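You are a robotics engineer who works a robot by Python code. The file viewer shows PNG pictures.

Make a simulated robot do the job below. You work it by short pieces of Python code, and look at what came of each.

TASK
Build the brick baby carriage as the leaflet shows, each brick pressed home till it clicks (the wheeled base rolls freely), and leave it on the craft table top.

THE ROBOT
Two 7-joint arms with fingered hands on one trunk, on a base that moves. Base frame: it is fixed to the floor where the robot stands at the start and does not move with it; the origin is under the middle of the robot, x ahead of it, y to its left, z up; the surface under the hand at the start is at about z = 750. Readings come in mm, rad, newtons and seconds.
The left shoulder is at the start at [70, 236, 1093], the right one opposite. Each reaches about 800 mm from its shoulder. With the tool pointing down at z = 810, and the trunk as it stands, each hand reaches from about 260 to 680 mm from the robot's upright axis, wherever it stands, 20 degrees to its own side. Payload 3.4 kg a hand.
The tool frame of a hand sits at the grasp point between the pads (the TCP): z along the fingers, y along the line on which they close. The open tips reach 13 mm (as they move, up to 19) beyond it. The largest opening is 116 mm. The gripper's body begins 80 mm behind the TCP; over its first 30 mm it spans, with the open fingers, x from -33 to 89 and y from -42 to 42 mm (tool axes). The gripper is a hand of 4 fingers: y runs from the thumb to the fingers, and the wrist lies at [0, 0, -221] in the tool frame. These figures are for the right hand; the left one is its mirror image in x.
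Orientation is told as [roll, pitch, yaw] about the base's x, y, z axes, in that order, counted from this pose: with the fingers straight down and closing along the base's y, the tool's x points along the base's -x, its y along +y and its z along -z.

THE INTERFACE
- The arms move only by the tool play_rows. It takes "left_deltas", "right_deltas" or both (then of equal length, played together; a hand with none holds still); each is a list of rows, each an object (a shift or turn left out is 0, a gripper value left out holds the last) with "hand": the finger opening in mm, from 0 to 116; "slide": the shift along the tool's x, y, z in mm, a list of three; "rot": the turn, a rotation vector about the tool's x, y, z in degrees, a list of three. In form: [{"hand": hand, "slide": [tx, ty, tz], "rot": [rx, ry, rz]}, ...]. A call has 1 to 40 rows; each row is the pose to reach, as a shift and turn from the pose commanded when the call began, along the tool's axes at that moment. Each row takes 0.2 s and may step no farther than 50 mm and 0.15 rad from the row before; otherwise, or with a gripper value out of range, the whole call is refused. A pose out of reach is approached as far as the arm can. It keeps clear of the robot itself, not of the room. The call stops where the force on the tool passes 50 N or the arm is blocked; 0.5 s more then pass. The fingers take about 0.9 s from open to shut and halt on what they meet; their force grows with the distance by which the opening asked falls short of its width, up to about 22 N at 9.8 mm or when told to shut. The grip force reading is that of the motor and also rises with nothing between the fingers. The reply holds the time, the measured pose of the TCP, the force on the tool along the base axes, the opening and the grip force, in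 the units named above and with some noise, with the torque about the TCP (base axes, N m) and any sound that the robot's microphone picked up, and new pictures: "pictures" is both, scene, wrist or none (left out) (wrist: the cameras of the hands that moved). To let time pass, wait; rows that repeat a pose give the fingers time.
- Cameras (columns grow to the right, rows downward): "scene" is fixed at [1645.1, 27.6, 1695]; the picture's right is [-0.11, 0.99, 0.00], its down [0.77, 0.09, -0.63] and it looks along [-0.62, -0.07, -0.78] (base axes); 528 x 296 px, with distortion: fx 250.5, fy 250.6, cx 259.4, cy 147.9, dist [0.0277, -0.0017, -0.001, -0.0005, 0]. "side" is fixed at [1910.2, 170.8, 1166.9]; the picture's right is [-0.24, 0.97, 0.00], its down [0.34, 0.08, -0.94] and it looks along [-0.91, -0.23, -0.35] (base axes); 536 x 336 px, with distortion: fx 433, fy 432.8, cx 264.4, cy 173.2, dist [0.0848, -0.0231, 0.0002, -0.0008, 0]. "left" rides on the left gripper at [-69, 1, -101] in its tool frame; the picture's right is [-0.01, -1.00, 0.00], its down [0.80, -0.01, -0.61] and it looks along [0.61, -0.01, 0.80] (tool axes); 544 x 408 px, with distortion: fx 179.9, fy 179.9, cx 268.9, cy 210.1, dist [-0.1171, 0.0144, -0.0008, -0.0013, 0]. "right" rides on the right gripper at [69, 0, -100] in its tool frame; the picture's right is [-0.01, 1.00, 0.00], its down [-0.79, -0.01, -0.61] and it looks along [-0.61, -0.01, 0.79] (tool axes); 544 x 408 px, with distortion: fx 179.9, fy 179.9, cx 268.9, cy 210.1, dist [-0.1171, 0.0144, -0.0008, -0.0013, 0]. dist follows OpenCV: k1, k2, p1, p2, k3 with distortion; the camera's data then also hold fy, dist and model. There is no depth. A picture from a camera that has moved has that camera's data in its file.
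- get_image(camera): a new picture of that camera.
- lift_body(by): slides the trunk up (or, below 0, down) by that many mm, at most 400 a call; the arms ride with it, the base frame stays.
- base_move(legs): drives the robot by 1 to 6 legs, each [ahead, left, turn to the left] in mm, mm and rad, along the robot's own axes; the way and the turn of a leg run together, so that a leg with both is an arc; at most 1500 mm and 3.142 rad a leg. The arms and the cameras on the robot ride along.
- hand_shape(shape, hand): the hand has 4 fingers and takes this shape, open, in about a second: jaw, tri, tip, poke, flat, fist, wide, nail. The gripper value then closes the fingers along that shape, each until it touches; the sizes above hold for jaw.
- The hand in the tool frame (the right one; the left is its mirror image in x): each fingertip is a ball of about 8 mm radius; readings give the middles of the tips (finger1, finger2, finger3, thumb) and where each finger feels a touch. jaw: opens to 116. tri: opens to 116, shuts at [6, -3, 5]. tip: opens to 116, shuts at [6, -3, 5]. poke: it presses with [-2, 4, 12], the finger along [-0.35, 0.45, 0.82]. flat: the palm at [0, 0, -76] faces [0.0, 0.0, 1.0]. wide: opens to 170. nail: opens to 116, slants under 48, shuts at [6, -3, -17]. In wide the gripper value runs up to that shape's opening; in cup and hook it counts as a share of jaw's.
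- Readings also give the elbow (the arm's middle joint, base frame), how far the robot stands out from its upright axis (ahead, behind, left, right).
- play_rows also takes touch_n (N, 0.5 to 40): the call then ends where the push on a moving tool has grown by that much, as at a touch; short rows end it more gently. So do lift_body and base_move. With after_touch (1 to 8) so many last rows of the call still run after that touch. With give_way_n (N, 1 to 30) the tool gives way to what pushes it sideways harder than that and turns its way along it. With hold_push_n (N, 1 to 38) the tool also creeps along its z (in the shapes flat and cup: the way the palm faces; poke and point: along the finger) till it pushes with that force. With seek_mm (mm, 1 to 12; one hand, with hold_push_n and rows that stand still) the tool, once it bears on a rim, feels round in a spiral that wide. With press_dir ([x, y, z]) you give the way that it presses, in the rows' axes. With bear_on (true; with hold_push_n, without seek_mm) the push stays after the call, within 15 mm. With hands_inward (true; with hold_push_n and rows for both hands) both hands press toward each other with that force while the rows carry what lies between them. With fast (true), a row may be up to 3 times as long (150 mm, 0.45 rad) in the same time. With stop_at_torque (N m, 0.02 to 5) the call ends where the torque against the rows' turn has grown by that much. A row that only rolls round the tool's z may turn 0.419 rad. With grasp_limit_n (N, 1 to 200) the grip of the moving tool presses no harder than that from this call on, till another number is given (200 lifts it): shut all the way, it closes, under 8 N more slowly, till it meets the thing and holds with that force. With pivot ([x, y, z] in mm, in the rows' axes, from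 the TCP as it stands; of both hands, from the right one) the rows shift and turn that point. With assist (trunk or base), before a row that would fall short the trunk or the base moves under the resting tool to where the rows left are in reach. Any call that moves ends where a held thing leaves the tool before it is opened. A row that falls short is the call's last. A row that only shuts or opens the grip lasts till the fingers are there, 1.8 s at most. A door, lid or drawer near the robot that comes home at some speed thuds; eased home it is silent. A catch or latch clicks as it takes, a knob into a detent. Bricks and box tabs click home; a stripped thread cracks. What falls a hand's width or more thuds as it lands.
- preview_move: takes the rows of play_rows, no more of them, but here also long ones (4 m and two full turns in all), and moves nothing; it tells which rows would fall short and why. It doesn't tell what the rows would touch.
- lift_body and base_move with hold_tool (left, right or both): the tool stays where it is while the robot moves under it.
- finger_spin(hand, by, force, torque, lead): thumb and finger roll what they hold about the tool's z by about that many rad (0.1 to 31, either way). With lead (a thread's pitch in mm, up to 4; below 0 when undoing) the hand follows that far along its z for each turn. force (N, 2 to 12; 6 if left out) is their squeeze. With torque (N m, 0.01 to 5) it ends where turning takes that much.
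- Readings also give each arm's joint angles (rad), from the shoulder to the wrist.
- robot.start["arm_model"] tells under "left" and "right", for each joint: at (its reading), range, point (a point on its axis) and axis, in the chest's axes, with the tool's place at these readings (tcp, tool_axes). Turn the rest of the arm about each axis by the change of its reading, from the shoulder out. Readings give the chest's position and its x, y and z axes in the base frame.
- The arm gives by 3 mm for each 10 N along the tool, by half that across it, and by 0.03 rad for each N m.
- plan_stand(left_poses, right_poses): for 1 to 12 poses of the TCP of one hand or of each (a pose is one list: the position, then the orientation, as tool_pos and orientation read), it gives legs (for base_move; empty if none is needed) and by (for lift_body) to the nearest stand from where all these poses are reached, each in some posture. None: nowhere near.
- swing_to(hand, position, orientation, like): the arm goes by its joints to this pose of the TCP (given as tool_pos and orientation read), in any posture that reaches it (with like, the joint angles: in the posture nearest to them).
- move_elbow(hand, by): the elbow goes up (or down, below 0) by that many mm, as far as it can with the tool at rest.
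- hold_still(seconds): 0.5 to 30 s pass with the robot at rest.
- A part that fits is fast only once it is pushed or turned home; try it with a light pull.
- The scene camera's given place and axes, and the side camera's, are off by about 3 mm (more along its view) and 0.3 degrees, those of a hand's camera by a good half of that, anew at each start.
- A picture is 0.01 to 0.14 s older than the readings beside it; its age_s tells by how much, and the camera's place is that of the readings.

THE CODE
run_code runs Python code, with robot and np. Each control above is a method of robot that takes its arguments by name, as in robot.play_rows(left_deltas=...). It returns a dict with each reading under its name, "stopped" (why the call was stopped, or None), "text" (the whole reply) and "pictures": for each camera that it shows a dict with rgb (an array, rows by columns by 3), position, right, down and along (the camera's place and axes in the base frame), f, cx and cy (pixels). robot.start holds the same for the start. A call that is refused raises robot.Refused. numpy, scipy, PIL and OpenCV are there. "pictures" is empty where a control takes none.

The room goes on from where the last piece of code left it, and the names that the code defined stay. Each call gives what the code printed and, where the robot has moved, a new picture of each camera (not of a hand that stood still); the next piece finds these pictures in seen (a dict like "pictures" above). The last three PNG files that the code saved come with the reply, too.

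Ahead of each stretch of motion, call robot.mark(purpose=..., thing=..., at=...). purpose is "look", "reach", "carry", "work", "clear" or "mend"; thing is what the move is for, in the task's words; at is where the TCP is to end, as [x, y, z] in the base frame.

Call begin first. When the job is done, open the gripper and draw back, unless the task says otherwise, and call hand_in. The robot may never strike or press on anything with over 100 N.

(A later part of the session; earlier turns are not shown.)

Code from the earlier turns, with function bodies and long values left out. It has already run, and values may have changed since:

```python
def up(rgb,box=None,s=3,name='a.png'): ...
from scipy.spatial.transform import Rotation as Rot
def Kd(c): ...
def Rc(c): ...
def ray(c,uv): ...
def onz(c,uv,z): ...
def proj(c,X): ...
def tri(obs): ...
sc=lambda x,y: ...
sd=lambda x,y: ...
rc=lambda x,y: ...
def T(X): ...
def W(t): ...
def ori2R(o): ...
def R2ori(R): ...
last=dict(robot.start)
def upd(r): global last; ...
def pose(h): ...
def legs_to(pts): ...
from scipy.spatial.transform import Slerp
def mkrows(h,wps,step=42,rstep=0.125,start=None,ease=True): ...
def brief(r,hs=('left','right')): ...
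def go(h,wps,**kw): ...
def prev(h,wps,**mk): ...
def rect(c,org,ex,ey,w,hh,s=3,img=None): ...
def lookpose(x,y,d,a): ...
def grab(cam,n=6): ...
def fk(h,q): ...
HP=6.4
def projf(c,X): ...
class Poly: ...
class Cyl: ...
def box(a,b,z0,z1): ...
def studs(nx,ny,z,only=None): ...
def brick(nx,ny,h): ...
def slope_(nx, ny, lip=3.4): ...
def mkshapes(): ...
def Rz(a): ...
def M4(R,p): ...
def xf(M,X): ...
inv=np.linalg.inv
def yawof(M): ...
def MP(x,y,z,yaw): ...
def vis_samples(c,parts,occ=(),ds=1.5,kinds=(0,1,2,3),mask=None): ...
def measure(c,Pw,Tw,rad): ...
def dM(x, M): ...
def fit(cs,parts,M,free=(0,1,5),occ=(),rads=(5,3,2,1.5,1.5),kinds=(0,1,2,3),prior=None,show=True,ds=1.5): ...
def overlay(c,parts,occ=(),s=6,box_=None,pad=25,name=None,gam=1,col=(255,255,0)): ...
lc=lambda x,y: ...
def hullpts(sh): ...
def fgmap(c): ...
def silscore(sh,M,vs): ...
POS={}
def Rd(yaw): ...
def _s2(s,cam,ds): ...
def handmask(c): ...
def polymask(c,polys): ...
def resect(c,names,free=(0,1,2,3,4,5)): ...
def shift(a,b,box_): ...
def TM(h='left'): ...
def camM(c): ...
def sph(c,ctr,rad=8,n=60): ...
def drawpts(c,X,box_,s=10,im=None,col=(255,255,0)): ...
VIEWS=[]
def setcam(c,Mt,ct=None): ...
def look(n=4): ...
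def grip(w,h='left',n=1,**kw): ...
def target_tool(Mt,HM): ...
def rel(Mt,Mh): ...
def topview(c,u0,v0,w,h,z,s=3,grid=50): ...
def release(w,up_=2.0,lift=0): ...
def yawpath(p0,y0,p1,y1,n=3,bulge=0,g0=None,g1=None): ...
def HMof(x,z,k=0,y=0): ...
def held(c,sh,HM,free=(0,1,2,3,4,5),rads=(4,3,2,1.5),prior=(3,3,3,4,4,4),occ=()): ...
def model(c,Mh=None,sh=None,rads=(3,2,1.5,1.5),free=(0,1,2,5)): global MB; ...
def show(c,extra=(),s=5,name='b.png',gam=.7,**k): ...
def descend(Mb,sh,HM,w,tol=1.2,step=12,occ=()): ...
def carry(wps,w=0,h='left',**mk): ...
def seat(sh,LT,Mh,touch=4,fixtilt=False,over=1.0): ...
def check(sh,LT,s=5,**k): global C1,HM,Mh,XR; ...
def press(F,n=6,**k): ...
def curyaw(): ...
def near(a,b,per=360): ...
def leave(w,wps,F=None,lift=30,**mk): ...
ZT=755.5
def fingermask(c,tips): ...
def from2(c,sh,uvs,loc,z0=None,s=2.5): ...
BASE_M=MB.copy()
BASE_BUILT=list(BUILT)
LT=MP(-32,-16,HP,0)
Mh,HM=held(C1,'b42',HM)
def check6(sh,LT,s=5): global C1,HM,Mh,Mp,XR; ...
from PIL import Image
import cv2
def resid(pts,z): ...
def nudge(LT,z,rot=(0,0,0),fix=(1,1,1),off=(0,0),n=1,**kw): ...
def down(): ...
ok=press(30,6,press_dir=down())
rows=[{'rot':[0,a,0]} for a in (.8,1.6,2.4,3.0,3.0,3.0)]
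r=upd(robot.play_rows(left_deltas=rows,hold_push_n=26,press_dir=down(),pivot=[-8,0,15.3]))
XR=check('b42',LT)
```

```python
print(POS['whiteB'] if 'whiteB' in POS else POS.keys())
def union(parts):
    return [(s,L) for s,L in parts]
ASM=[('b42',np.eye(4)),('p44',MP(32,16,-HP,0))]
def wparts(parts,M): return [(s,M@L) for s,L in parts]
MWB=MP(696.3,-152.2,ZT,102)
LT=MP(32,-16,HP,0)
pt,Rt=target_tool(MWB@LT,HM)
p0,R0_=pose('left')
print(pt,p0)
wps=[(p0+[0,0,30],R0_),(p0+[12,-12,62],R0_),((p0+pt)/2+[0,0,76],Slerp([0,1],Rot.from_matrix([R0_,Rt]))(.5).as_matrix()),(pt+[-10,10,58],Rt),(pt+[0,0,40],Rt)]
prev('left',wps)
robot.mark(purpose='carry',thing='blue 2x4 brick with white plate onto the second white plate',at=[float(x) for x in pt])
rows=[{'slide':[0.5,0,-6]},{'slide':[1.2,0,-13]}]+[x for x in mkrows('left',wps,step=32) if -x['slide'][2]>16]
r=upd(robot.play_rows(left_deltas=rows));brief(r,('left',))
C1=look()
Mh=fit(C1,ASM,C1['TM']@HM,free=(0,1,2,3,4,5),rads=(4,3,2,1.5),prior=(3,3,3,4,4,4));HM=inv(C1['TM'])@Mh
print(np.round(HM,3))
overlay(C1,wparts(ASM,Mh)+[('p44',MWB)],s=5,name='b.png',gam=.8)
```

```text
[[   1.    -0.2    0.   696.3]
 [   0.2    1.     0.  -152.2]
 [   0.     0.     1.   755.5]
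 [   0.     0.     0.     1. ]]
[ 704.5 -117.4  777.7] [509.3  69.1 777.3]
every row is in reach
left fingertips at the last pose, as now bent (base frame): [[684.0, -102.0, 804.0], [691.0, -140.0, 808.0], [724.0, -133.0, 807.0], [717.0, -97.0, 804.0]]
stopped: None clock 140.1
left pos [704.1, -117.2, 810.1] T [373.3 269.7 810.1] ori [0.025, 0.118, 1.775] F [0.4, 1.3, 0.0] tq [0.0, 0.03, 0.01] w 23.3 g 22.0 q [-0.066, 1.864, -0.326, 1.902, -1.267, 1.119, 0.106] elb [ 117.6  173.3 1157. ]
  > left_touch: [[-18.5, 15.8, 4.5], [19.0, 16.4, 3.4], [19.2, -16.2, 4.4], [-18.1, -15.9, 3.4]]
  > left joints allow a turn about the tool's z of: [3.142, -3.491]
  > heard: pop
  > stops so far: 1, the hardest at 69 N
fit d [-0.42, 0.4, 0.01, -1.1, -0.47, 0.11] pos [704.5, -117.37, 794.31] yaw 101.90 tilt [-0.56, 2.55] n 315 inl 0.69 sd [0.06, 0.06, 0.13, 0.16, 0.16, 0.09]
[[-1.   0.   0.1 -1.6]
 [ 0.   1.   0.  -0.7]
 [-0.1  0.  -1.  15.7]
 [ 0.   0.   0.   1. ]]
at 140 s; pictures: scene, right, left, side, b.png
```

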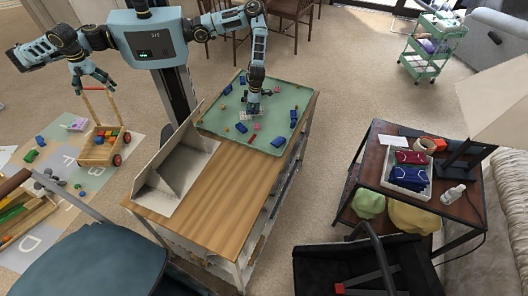

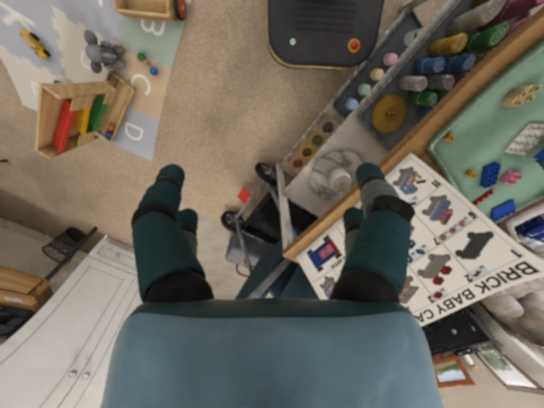

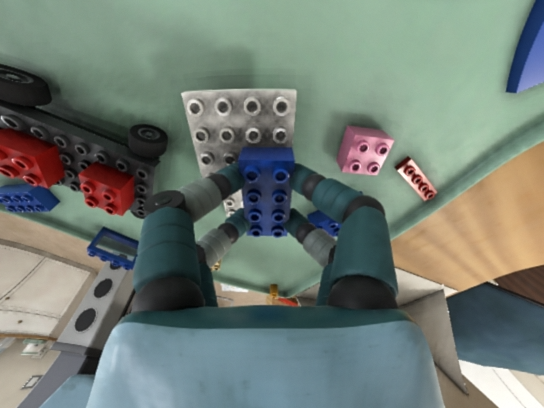

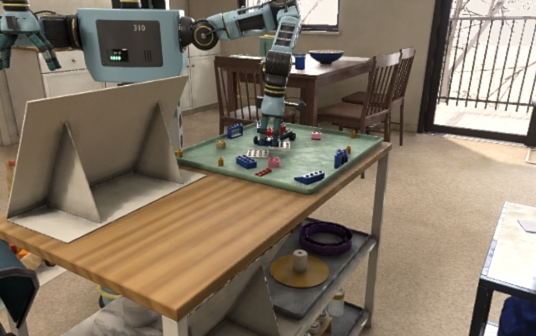

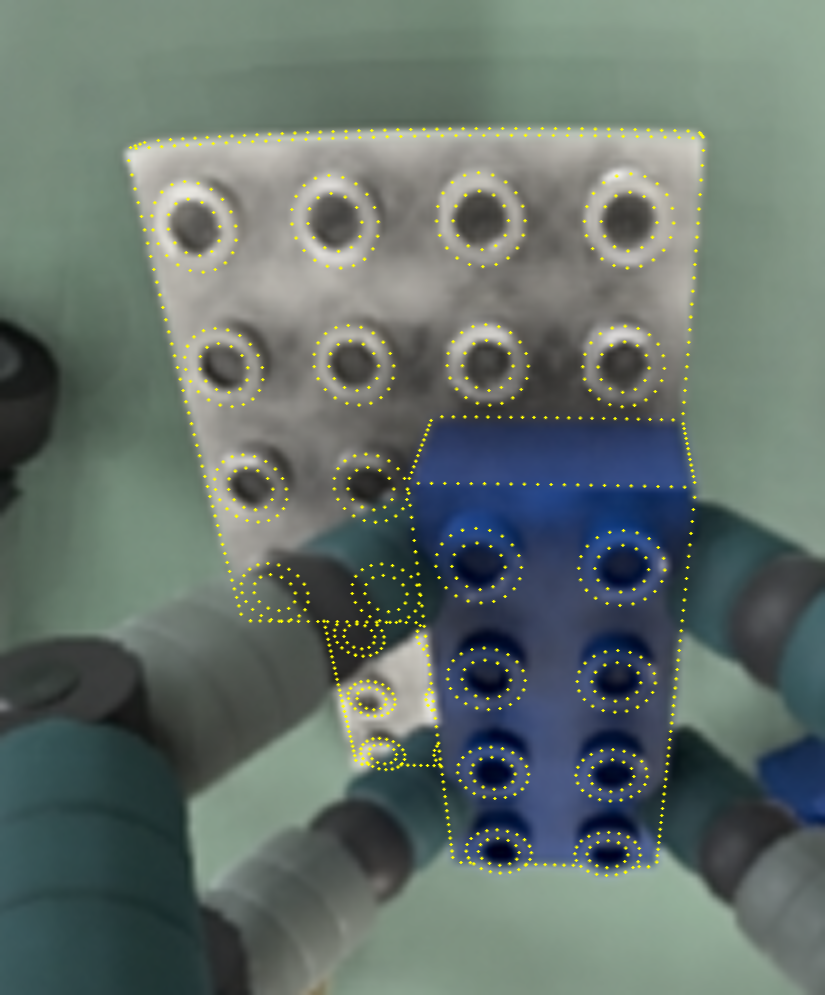

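```python
Mb_=fit(C1,'b42',Mh,free=(0,1,2,3,4,5),rads=(2,1.5,1.5),prior=(3,3,3,4,4,4))
Mp_=fit(C1,'p44',Mh@MP(32,16,-HP,0),occ=[('b42',Mb_)],free=(0,1,2,3,4,5),rads=(2,1.5,1.5),prior=(3,3,3,4,4,4))
rel(Mp_@MP(-32,-16,HP,0),Mb_)
cprev=VIEWS[-2]
Mb0=fit(cprev,'b42',cprev['TM']@HM,free=(0,1,2,3,4,5),rads=(2,1.5,1.5),prior=(3,3,3,4,4,4))
Mp0=fit(cprev,'p44',Mb0@MP(32,16,-HP,0),occ=[('b42',Mb0)],free=(0,1,2,3,4,5),rads=(2,1.5,1.5),prior=(3,3,3,4,4,4))
rel(Mp0@MP(-32,-16,HP,0),Mb0)
print('plate in tool now',np.round((inv(C1['TM'])@Mp_)[:3,3],2),'before',np.round((inv(cprev['TM'])@Mp0)[:3,3],2))
MB=fit(C1,'p44',MWB,occ=wparts(ASM,Mh),free=(0,1,5),rads=(3,2,1.5,1.5),prior=(3,3,1,9,9,1))
a=np.clip(cprev['rgb'],0,255).astype(np.uint8)[80:250,175:320];b=np.clip(C1['rgb'],0,255).astype(np.uint8)[80:250,175:320]
Image.fromarray(np.concatenate([a,b],1)).resize((290*5,170*5),Image.BICUBIC).save('a.png')
cs=grab('side',8);x=np.clip(cs['rgb'],0,255).astype(np.uint8)
Image.fromarray(x[115:175,235:310]).resize((75*12,60*12),Image.BICUBIC).save('c.png')
```

```text
fit d [0.22, -0.76, -0.66, -0.29, -0.02, 0.23] pos [704.72, -118.13, 793.65] yaw 102.14 tilt [-0.59, 2.84] n 101 inl 0.79 sd [0.18, 0.19, 0.2, 0.26, 0.49, 0.27]
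fit d [0.04, 0.03, 0.3, -0.92, -0.7, 0.19] pos [682.35, -89.65, 786.75] yaw 102.07 tilt [-1.27, 3.47] n 212 inl 0.69 sd [0.07, 0.06, 0.24, 0.33, 0.4, 0.11]
REL pos [-0.91, 0.04, -1.73] rot [0.53, -0.76, 0.06]
fit d [0.31, -0.48, -0.06, 1.18, 0.36, -0.12] pos [509.91, 68.72, 761.45] yaw 91.06 tilt [0.48, 0.17] n 89 inl 0.75 sd [0.21, 0.21, 0.24, 0.25, 0.56, 0.3]
fit d [-0.01, 0.62, 0.81, -0.54, 0.0, -0.19] pos [493.26, 101.02, 755.9] yaw 90.88 tilt [0.48, 0.71] n 214 inl 0.72 sd [0.07, 0.06, 0.21, 0.35, 0.35, 0.1]
REL pos [-0.62, -0.11, -1.11] rot [-0.01, -0.54, 0.19]
plate in tool now [-33.9  15.2  19.9] before [-34.1  15.   18.6]
fit d [-1.07, -0.28, 0.0, 0.0, 0.0, -0.06] pos [695.23, -152.48, 755.5] yaw 101.94 tilt [0.0, 0.0] n 10 inl 0.72 sd [0.33, 0.62, 0.48]
at 140 s; pictures: a.png, c.png
```

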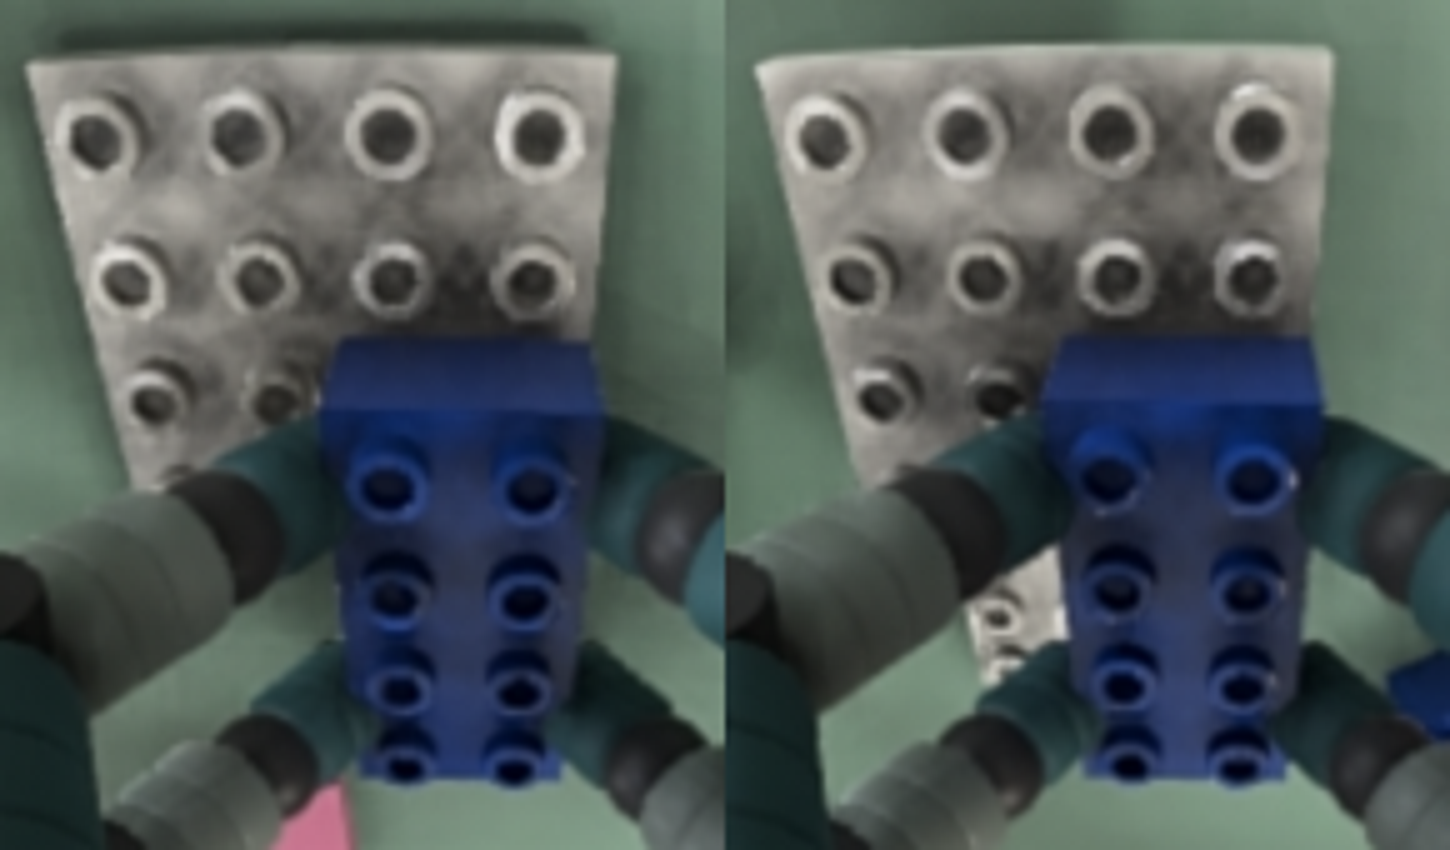

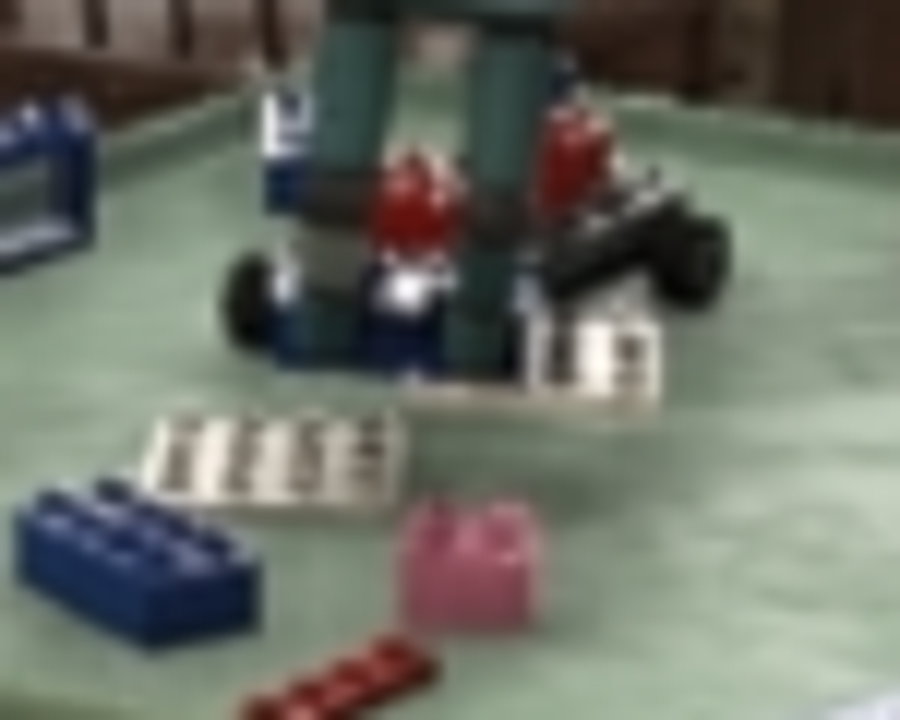

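```python
for z in (16,10,6):
    Md=MB@LT@MP(0,0,z,0);Tt=Md@inv(HM)
    c=dict(C1);setcam(c,Tt)
    Pw,Tw,K=vis_samples(c,[('p44',MB)],wparts(ASM,Md),1.5,(0,1,4))
    print(z,len(Pw),np.bincount(K))
    if z==6:
        uv=projf(c,Pw);img=np.clip(C1['rgb'],0,255).astype(np.uint8).copy();img[C1['mask']]=(img[C1['mask']]*.5).astype(np.uint8)
        im=cv2.resize(img[130:290,170:340],None,fx=6,fy=6,interpolation=cv2.INTER_CUBIC)
        for q in uv: cv2.circle(im,(int((q[0]-170+.5)*6),int((q[1]-130+.5)*6)),2,(255,255,0),-1)
        Image.fromarray(im).save('a.png')
```

```text
16 18 [ 5  0  0  0 13]
10 14 [ 4  0  0  0 10]
6 11 [4 0 0 0 7]
at 140 s; pictures: a.png
```

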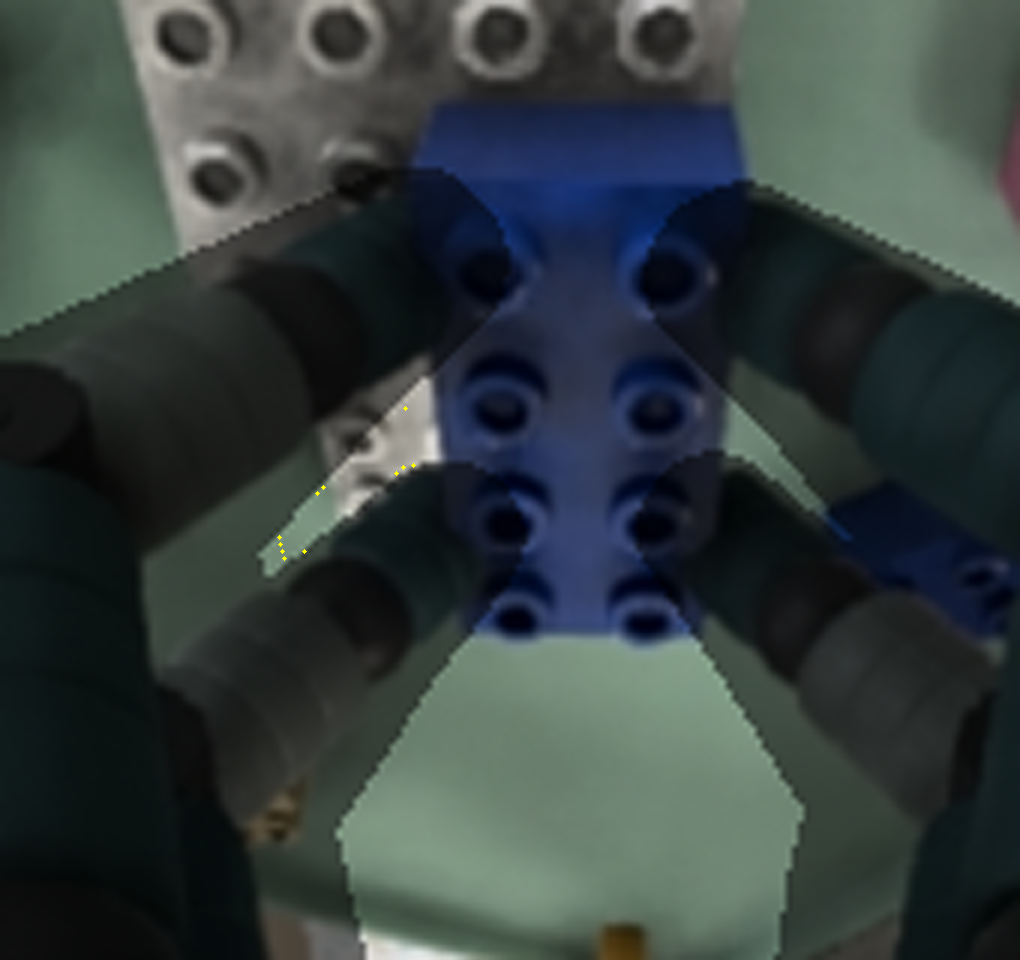

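```python
slot=np.array([(436,358),(388,375),(360,412),(318,431),(236,496),(160,560),(168,650),(246,592),(294,558),(328,524),(360,488),(416,460),(438,457)])/6+[170-.5,130-.5]
SL=np.zeros((408,544),np.uint8);cv2.fillPoly(SL,[np.round(slot*8).astype(np.int32)],1,shift=3);SL=SL>0
def fitslot(c,M,Mh,prior=(3,3,.7,9,9,.4)):
    c2=dict(c);c2['mask']=c['mask']&~SL
    return fit(c2,'p44',M,occ=wparts(ASM,Mh),free=(0,1,5),rads=(3,2,1.5,1.2),prior=prior,ds=.8)
MB=fitslot(C1,MB,Mh)
for nm,sh in (('pink','b22'),('redplate','p41')):
    print(nm,np.round(POS[nm][:3,3],1),yawof(POS[nm]));Mq=fit(C1,sh,POS[nm],rads=(6,4,3,2,1.5));Mq=fit(C1,sh,Mq,free=(0,1,2,5),rads=(2,1.5,1.5));POS[nm+'_n']=Mq
Mq=fit(C1,BASE_BUILT,BASE_M,free=(0,1,2,5),rads=(4,3,2,1.5));POS['base_n']=Mq
overlay(C1,[('p44',MB)],occ=wparts(ASM,Mh),s=10,box_=(200,175,270,235),name='a.png')
overlay(C1,[('b22',POS['pink_n']),('p41',POS['redplate_n'])]+wparts(BASE_BUILT,Mq),s=2.5,box_=(0,50,480,260),name='b.png',gam=.7)
```

```text
fit d [0.25, -0.67, 0.0, 0.0, 0.0, -0.02] pos [695.48, -153.16, 755.5] yaw 101.91 tilt [0.0, 0.0] n 37 inl 0.82 sd [0.16, 0.45, 0.2]
pink [777.8 -80.2 754. ] 99.97879117220799
fit d [-0.61, -3.77, 0.0, 0.0, 0.0, -1.54] pos [777.23, -84.01, 754.0] yaw 98.44 tilt [0.0, 0.0] n 175 inl 0.90 sd [0.06, 0.05, 0.22]
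fit d [-0.53, 0.28, 0.93, 0.0, 0.0, -0.03] pos [776.69, -83.74, 754.93] yaw 98.41 tilt [0.0, 0.0] n 175 inl 0.90 sd [0.18, 0.1, 0.29, 0.22]
redplate [838.  -98.6 754. ] 158.92247927998622
fit d [0.66, 3.27, 0.0, 0.0, 0.0, -0.02] pos [838.63, -95.29, 754.0] yaw 158.90 tilt [0.0, 0.0] n 72 inl 0.48 sd [0.2, 0.13, 0.38]
fit d [4.44, -1.49, -4.06, 0.0, 0.0, -0.01] pos [843.07, -96.78, 749.94] yaw 158.88 tilt [0.0, 0.0] n 74 inl 0.49 sd [1.14, 0.44, 1.12, 0.37]
fit d [-0.12, -1.45, 2.75, 0.0, 0.0, 0.21] pos [547.82, -133.43, 789.54] yaw -16.11 tilt [0.0, 0.0] n 416 inl 0.72 sd [0.12, 0.09, 0.1, 0.07]
at 140 s; pictures: a.png, b.png
```

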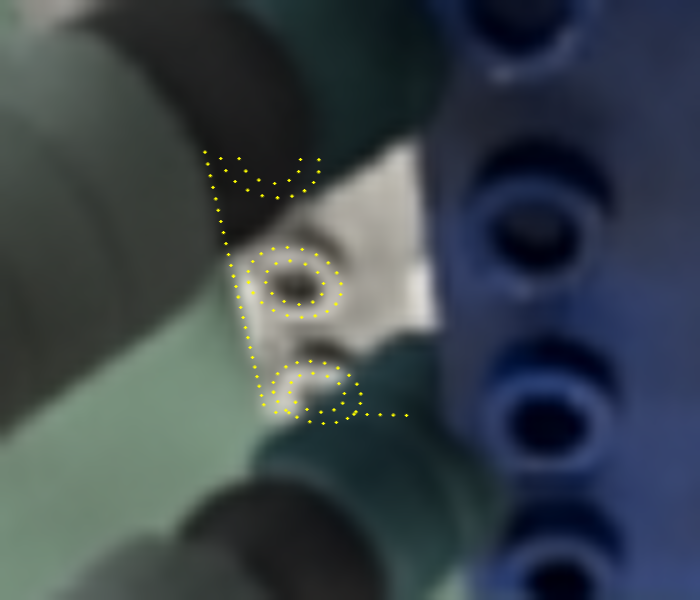

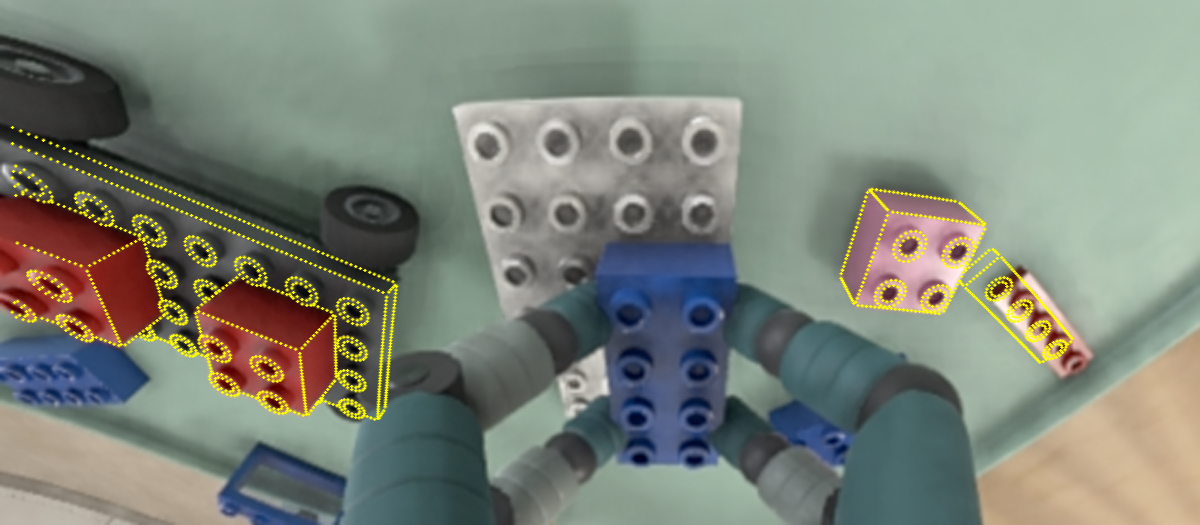

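```python
MB=MP(695.7,-153.0,ZT,101.95);BUILT=[('p44',np.eye(4))]
Md=MB@LT
p1,R1=target_tool(Md@MP(0,0,12,0),HM);p2,_=target_tool(Md@MP(0,0,5.0,0),HM)
D=inv(TM())@M4(R1,p1);print(np.round(D[:3,3],1),np.round(np.degrees(Rot.from_matrix(D[:3,:3]).as_rotvec()),2))
r=go('left',[(p1,R1),(p2,R1)],step=7,rstep=.03,ease=False)
def checkA():
    global C1,Mh,HM,MB,XR
    C1=look();Mh=fit(C1,ASM,C1['TM']@HM,free=(0,1,2,3,4,5),rads=(3,2,1.5),prior=(3,3,3,4,4,4));HM=inv(C1['TM'])@Mh
    MB=fitslot(C1,MB,Mh);XR=rel(MB@LT,Mh)
    Mq=fit(C1,'b22',POS['pink_n'],free=(0,1,2,5),rads=(3,2,1.5,1.5))
    overlay(C1,[('p44',MB)]+wparts(ASM,Mh),s=7,box_=(175,130,320,260),name='a.png',gam=.8)
checkA()
```

```text
[-0.7 -0.5 20.5] [-0.  -2.6 -0.1]
stopped: None clock 141.4
left pos [705.0, -121.1, 783.7] T [375.4 266.2 783.7] ori [0.021, 0.074, 1.772] F [-1.3, 0.8, 4.6] tq [0.01, 0.01, -0.01] w 23.3 g 21.8 q [-0.176, 1.812, -0.253, 1.918, -1.395, 1.094, 0.187] elb [ 119.2  176.  1145.5]
  > left_touch: [[-18.3, 15.9, 4.1], [19.7, 16.6, 3.5], [18.5, -16.2, 4.2], [-18.1, -16.2, 2.7]]
  > left joints allow a turn about the tool's z of: [3.142, -3.316]
  > heard: click
  > stops so far: 1, the hardest at 69 N
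fit d [-0.13, -0.11, -0.05, -0.68, 0.42, -0.06] pos [705.19, -120.69, 767.87] yaw 101.69 tilt [0.15, 0.71] n 308 inl 0.67 sd [0.06, 0.06, 0.13, 0.16, 0.16, 0.08]
fit d [0.48, -0.43, 0.0, 0.0, 0.0, 0.02] pos [696.18, -153.43, 755.5] yaw 101.97 tilt [0.0, 0.0] n 38 inl 0.88 sd [0.12, 0.28, 0.19]
REL pos [-1.85, 0.4, 5.97] rot [0.3, 0.67, -0.29]
fit d [0.44, -1.05, -1.19, 0.0, 0.0, -0.07] pos [777.13, -84.79, 753.74] yaw 98.34 tilt [0.0, 0.0] n 161 inl 0.86 sd [0.16, 0.08, 0.23, 0.22]
at 141 s; pictures: scene, left, side, a.png
```

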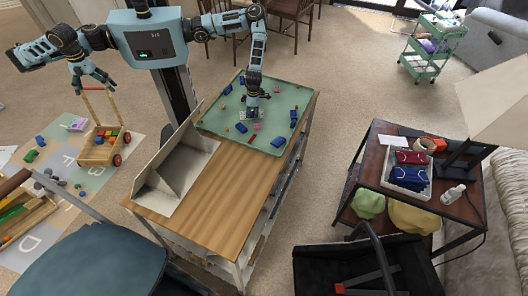

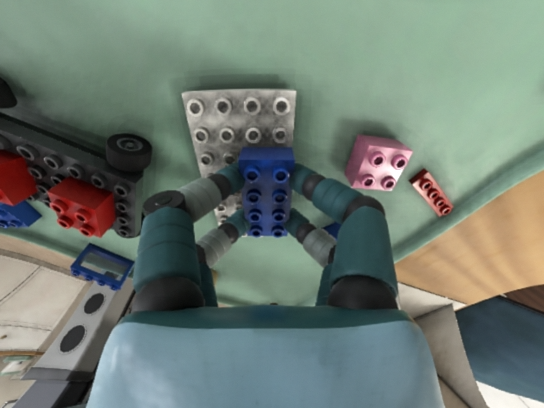

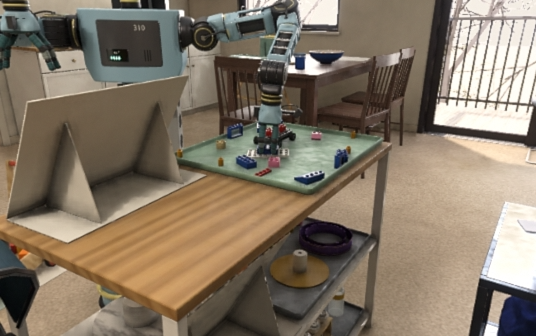

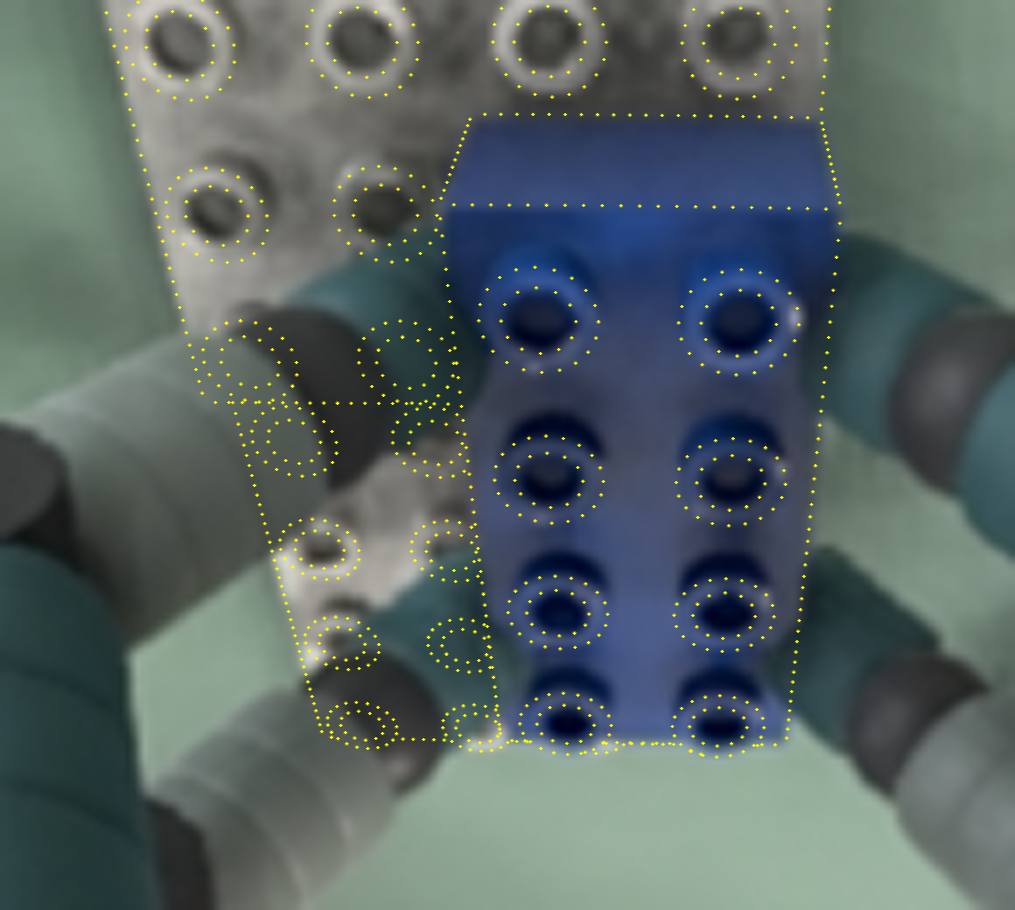

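```python
T0=TM();X=inv(MB@LT)@Mh
def rowto(Md):
    D=inv(T0)@(Md@inv(Mh)@T0);return D[:3,3],np.degrees(Rot.from_matrix(D[:3,:3]).as_rotvec())
def mk(off,z,rot=(0,0,0),extra=0):
    s,rv=rowto(MB@LT@M4(Rot.from_rotvec(rot,degrees=True).as_matrix(),[off[0],off[1],z+extra]));return {'slide':s.tolist(),'rot':rv.tolist()}
rows=[mk((-1.2,.3),7.0,(.2,.5,-.2),2),mk((.3,0),6.8,(0,.2,0),2),mk((.3,0),4.5,(0,0,0),1.5)]
print(np.round([x['slide']+x['rot'] for x in rows],2))
r=upd(robot.play_rows(left_deltas=rows));brief(r,('left',))
checkA()
```

```text
[[-0.4 -0.  -3.1  0.1 -0.2 -0.1]
 [-1.8 -0.2 -3.   0.3 -0.5 -0.3]
 [-1.9 -0.3 -0.2  0.3 -0.7 -0.3]]
stopped: None clock 143.0
left pos [704.2, -118.2, 782.2] T [373.7 268.7 782.2] ori [0.023, 0.06, 1.781] F [-0.2, -0.1, 0.8] tq [-0.03, -0.02, -0.02] w 23.3 g 21.9 q [-0.182, 1.815, -0.255, 1.922, -1.408, 1.087, 0.208] elb [ 120.6  175.1 1143.8]
  > left_touch: [[-18.9, 15.9, 4.2], [19.1, 16.0, 3.9], [18.9, -16.1, 3.8], [-18.0, -15.9, 3.2]]
  > left joints allow a turn about the tool's z of: [3.142, -3.316]
  > stops so far: 1, the hardest at 69 N
fit d [0.0, -0.14, -0.19, -0.07, -0.12, -0.07] pos [704.32, -117.72, 766.19] yaw 102.13 tilt [0.3, 0.02] n 313 inl 0.67 sd [0.06, 0.06, 0.14, 0.16, 0.17, 0.09]
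fit d [-0.11, 0.29, 0.0, 0.0, 0.0, 0.01] pos [696.07, -153.14, 755.5] yaw 101.98 tilt [0.0, 0.0] n 58 inl 0.84 sd [0.11, 0.18, 0.18]
REL pos [0.94, 0.58, 4.29] rot [0.3, -0.04, 0.14]
fit d [0.37, -0.32, -0.5, 0.0, 0.0, 0.09] pos [777.07, -84.06, 754.43] yaw 98.50 tilt [0.0, 0.0] n 148 inl 0.86 sd [0.19, 0.08, 0.25, 0.2]
at 143 s; pictures: scene, side, a.png
```

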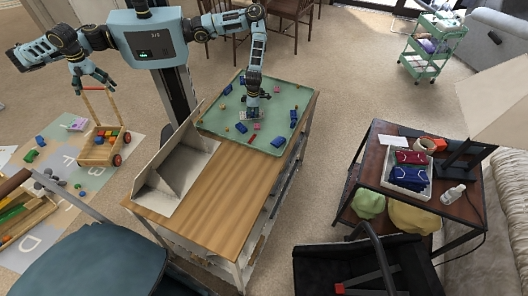

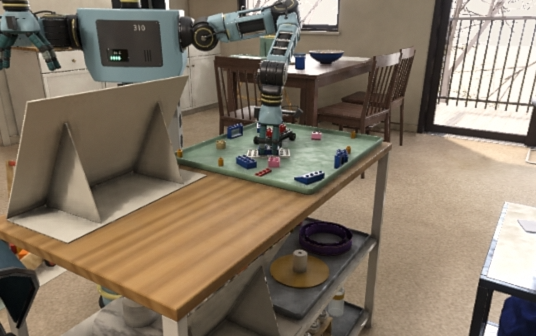

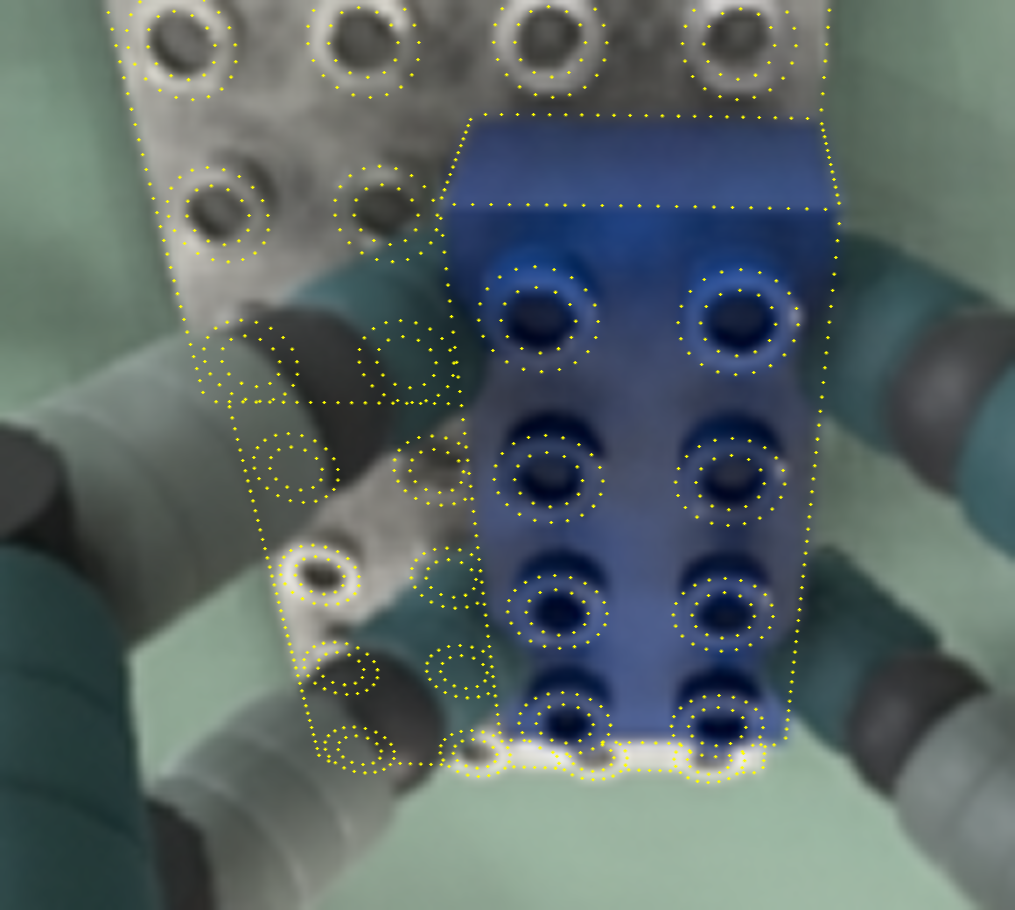

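```python
nudge(LT,4.0,fix=(0,0,0),off=(0.1,0))
checkA()
```

```text
nudge [ 0.8 -0.6  0.3] [-0.  0. -0.]
stopped: None clock 143.5
left pos [704.2, -118.1, 782.1] T [373.7 268.8 782.1] ori [0.023, 0.06, 1.781] F [-1.5, 0.5, 2.6] tq [-0.05, -0.04, -0.01] w 23.3 g 22.2 q [-0.183, 1.813, -0.253, 1.92, -1.41, 1.087, 0.206] elb [ 120.6  175.1 1143.8]
  > left_touch: [[-18.7, 16.5, 4.4], [18.6, 16.4, 4.1], [19.1, -16.0, 3.9], [-17.6, -15.7, 3.2]]
  > left joints allow a turn about the tool's z of: [3.142, -3.316]
  > stops so far: 1, the hardest at 69 N
fit d [-0.02, 0.01, -0.03, 0.04, -0.04, 0.02] pos [704.3, -117.6, 766.06] yaw 102.15 tilt [0.26, -0.02] n 309 inl 0.68 sd [0.06, 0.06, 0.13, 0.16, 0.17, 0.09]
fit d [-0.04, 0.13, 0.0, 0.0, 0.0, 0.02] pos [696.03, -153.01, 755.5] yaw 102.00 tilt [0.0, 0.0] n 59 inl 0.87 sd [0.1, 0.17, 0.18]
REL pos [0.91, 0.54, 4.16] rot [0.25, -0.07, 0.15]
fit d [0.4, -0.29, -0.68, 0.0, 0.0, 0.14] pos [777.09, -84.03, 754.24] yaw 98.54 tilt [0.0, 0.0] n 143 inl 0.86 sd [0.19, 0.08, 0.25, 0.22]
at 144 s; pictures: scene, side, a.png
```

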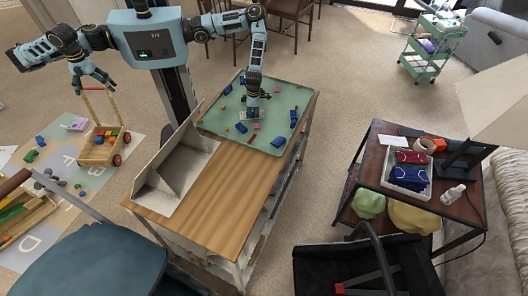

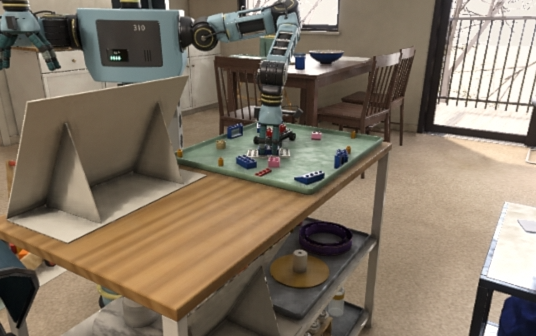

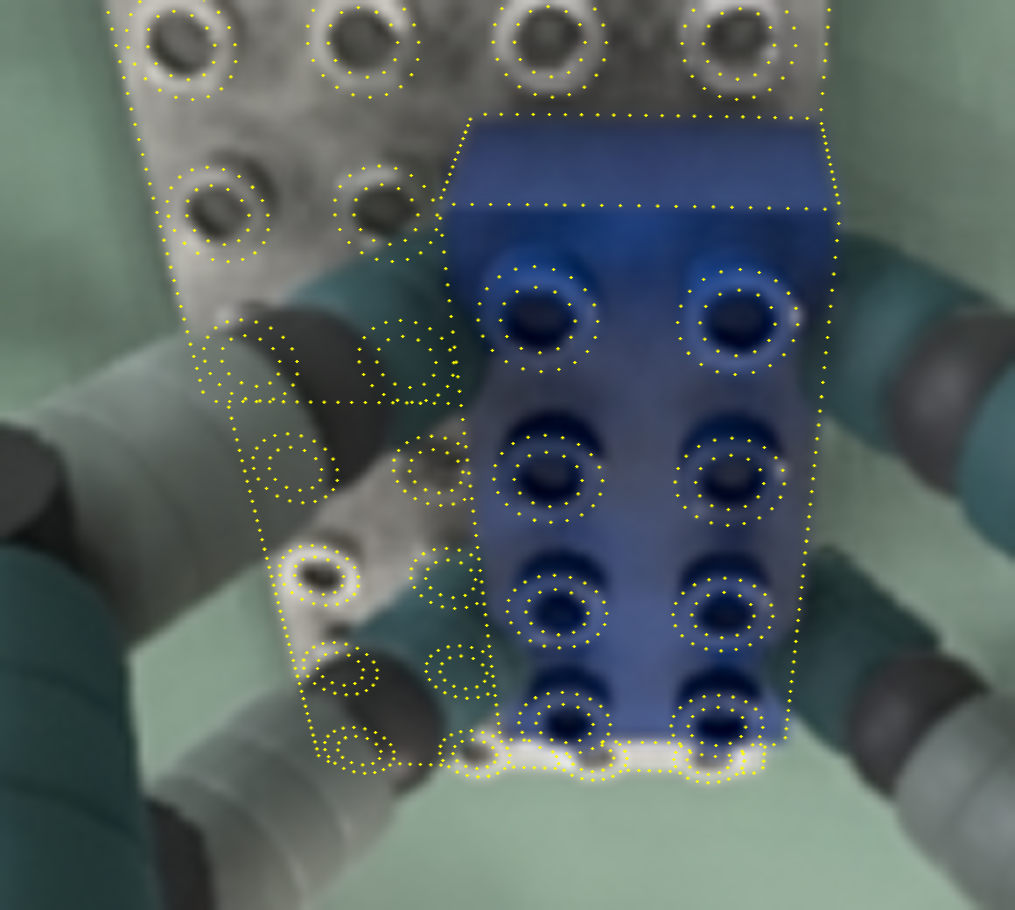

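```python
robot.mark(purpose='work',thing='press blue 2x4 brick onto the second white plate',at=[704.5,-119,778])
ok=press(24,4,press_dir=down(),seek_mm=2);print(ok)
checkA()
```

```text
stopped: None clock 160.4
left pos [704.3, -119.3, 780.0] T [374.2 267.7 780. ] ori [0.021, 0.062, 1.784] F [-0.8, -0.7, 6.5] tq [-0.07, 0.02, 0.04] w 23.3 g 22.3 q [-0.178, 1.798, -0.255, 1.922, -1.424, 1.094, 0.211] elb [ 116.6  177.  1140.2]
  > left_mean force: [-0.17, 0.51, 3.91]
  > left_touch: [[-18.6, 16.4, 4.4], [18.8, 15.1, 4.6], [19.4, -16.0, 3.7], [-18.0, -15.9, 3.6]]
  > right_mean force: [0.04, 0.01, -0.05]
  > left joints allow a turn about the tool's z of: [3.142, -3.316]
  > the left tool went since the first touch: [-0.9, -0.6, -0.7]
  > stops so far: 1, the hardest at 69 N
[[-19.3, 17.2, 2.9], [19.2, 16.7, 4.0], [18.3, -17.1, 4.5], [-17.9, -16.9, 3.0]]
False
fit d [0.04, -0.38, 0.47, -1.67, -0.24, 0.2] pos [704.48, -119.21, 764.43] yaw 102.53 tilt [-0.11, 1.74] n 313 inl 0.69 sd [0.06, 0.06, 0.15, 0.19, 0.17, 0.09]
fit d [-0.42, -0.77, 0.0, 0.0, 0.0, 0.05] pos [695.6, -153.78, 755.5] yaw 102.05 tilt [0.0, 0.0] n 64 inl 0.89 sd [0.1, 0.16, 0.18]
REL pos [-0.05, 0.1, 2.53] rot [0.26, 1.72, 0.47]
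fit d [1.03, -0.09, -0.37, 0.0, 0.0, 0.22] pos [777.73, -83.83, 754.55] yaw 98.63 tilt [0.0, 0.0] n 147 inl 0.83 sd [0.18, 0.08, 0.24, 0.21]
at 160 s; pictures: scene, side, a.png
```

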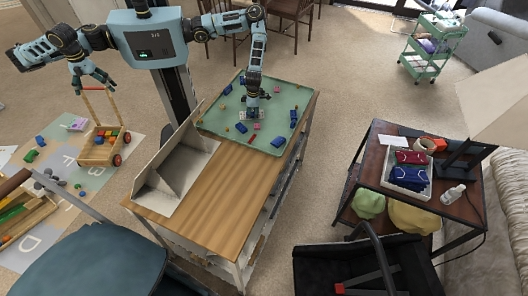

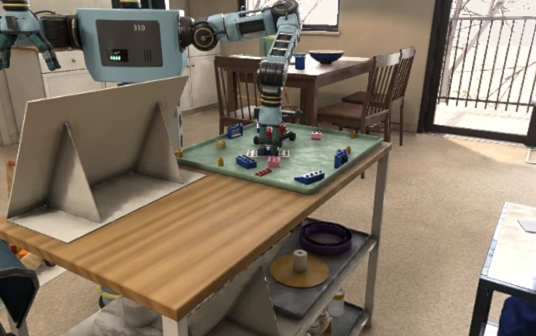

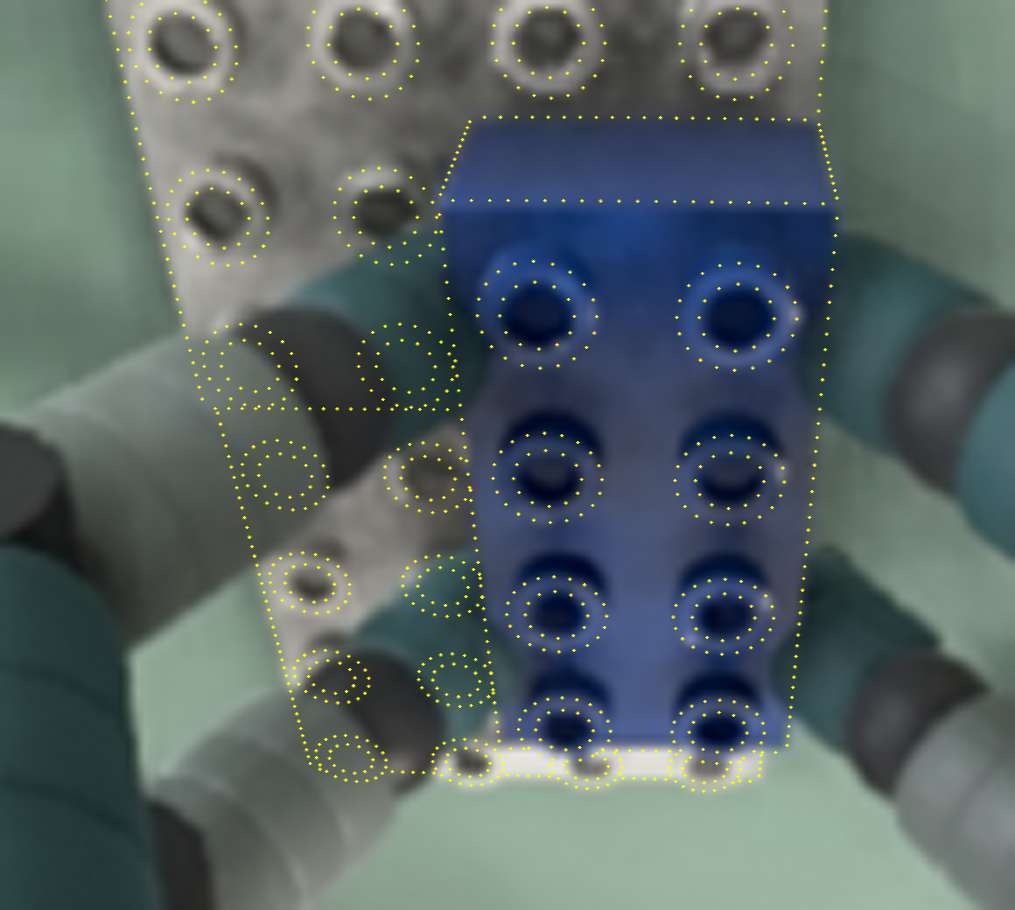

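```python
rows=[{'rot':[0,a,0]} for a in (-.7,-1.4,-2.0,-2.6,-3.0,-3.0,-3.0)]
r=upd(robot.play_rows(left_deltas=rows,hold_push_n=26,press_dir=down(),pivot=[12,0,17]));brief(r,('left',));print(r['left_fingertips'])
checkA()
```

```text
stopped: None clock 162.2
left pos [704.5, -121.7, 776.1] T [375.1 265.5 776.1] ori [0.02, 0.007, 1.778] F [-0.4, 2.4, 23.9] tq [-0.2, 0.28, -0.02] w 23.7 g 21.8 q [-0.251, 1.775, -0.178, 1.941, -1.515, 1.114, 0.278] elb [ 119.4  178.6 1133.3]
  > left_mean force: [-1.11, 0.69, 24.0]
  > left_touch: [[-19.0, 15.7, 4.5], [18.7, 16.8, 6.4], [19.0, -15.9, 3.9], [-17.9, -16.1, 2.6]]
  > right_mean force: [0.11, 0.05, 0.17]
  > left joints allow a turn about the tool's z of: [3.142, -2.793]
  > heard: click
  > stops so far: 1, the hardest at 69 N
[[-19.3, 17.2, 2.9], [18.6, 16.5, 4.6], [18.5, -17.9, 3.9], [-17.9, -16.9, 3.0]]
fit d [-0.06, 1.11, 1.6, -1.09, 0.38, 0.2] pos [704.45, -119.66, 762.15] yaw 102.38 tilt [0.88, -0.26] n 312 inl 0.76 sd [0.06, 0.05, 0.12, 0.15, 0.16, 0.07]
fit d [0.0, -1.02, 0.0, 0.0, 0.0, 0.13] pos [695.6, -154.8, 755.5] yaw 102.18 tilt [0.0, 0.0] n 87 inl 0.79 sd [0.09, 0.12, 0.17]
REL pos [0.48, -0.06, 0.25] rot [0.8, -0.44, 0.21]
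fit d [0.54, -0.7, -0.21, 0.0, 0.0, 0.13] pos [777.24, -84.43, 754.71] yaw 98.54 tilt [0.0, 0.0] n 152 inl 0.84 sd [0.17, 0.06, 0.23, 0.19]
at 162 s; pictures: scene, left, side, a.png
```

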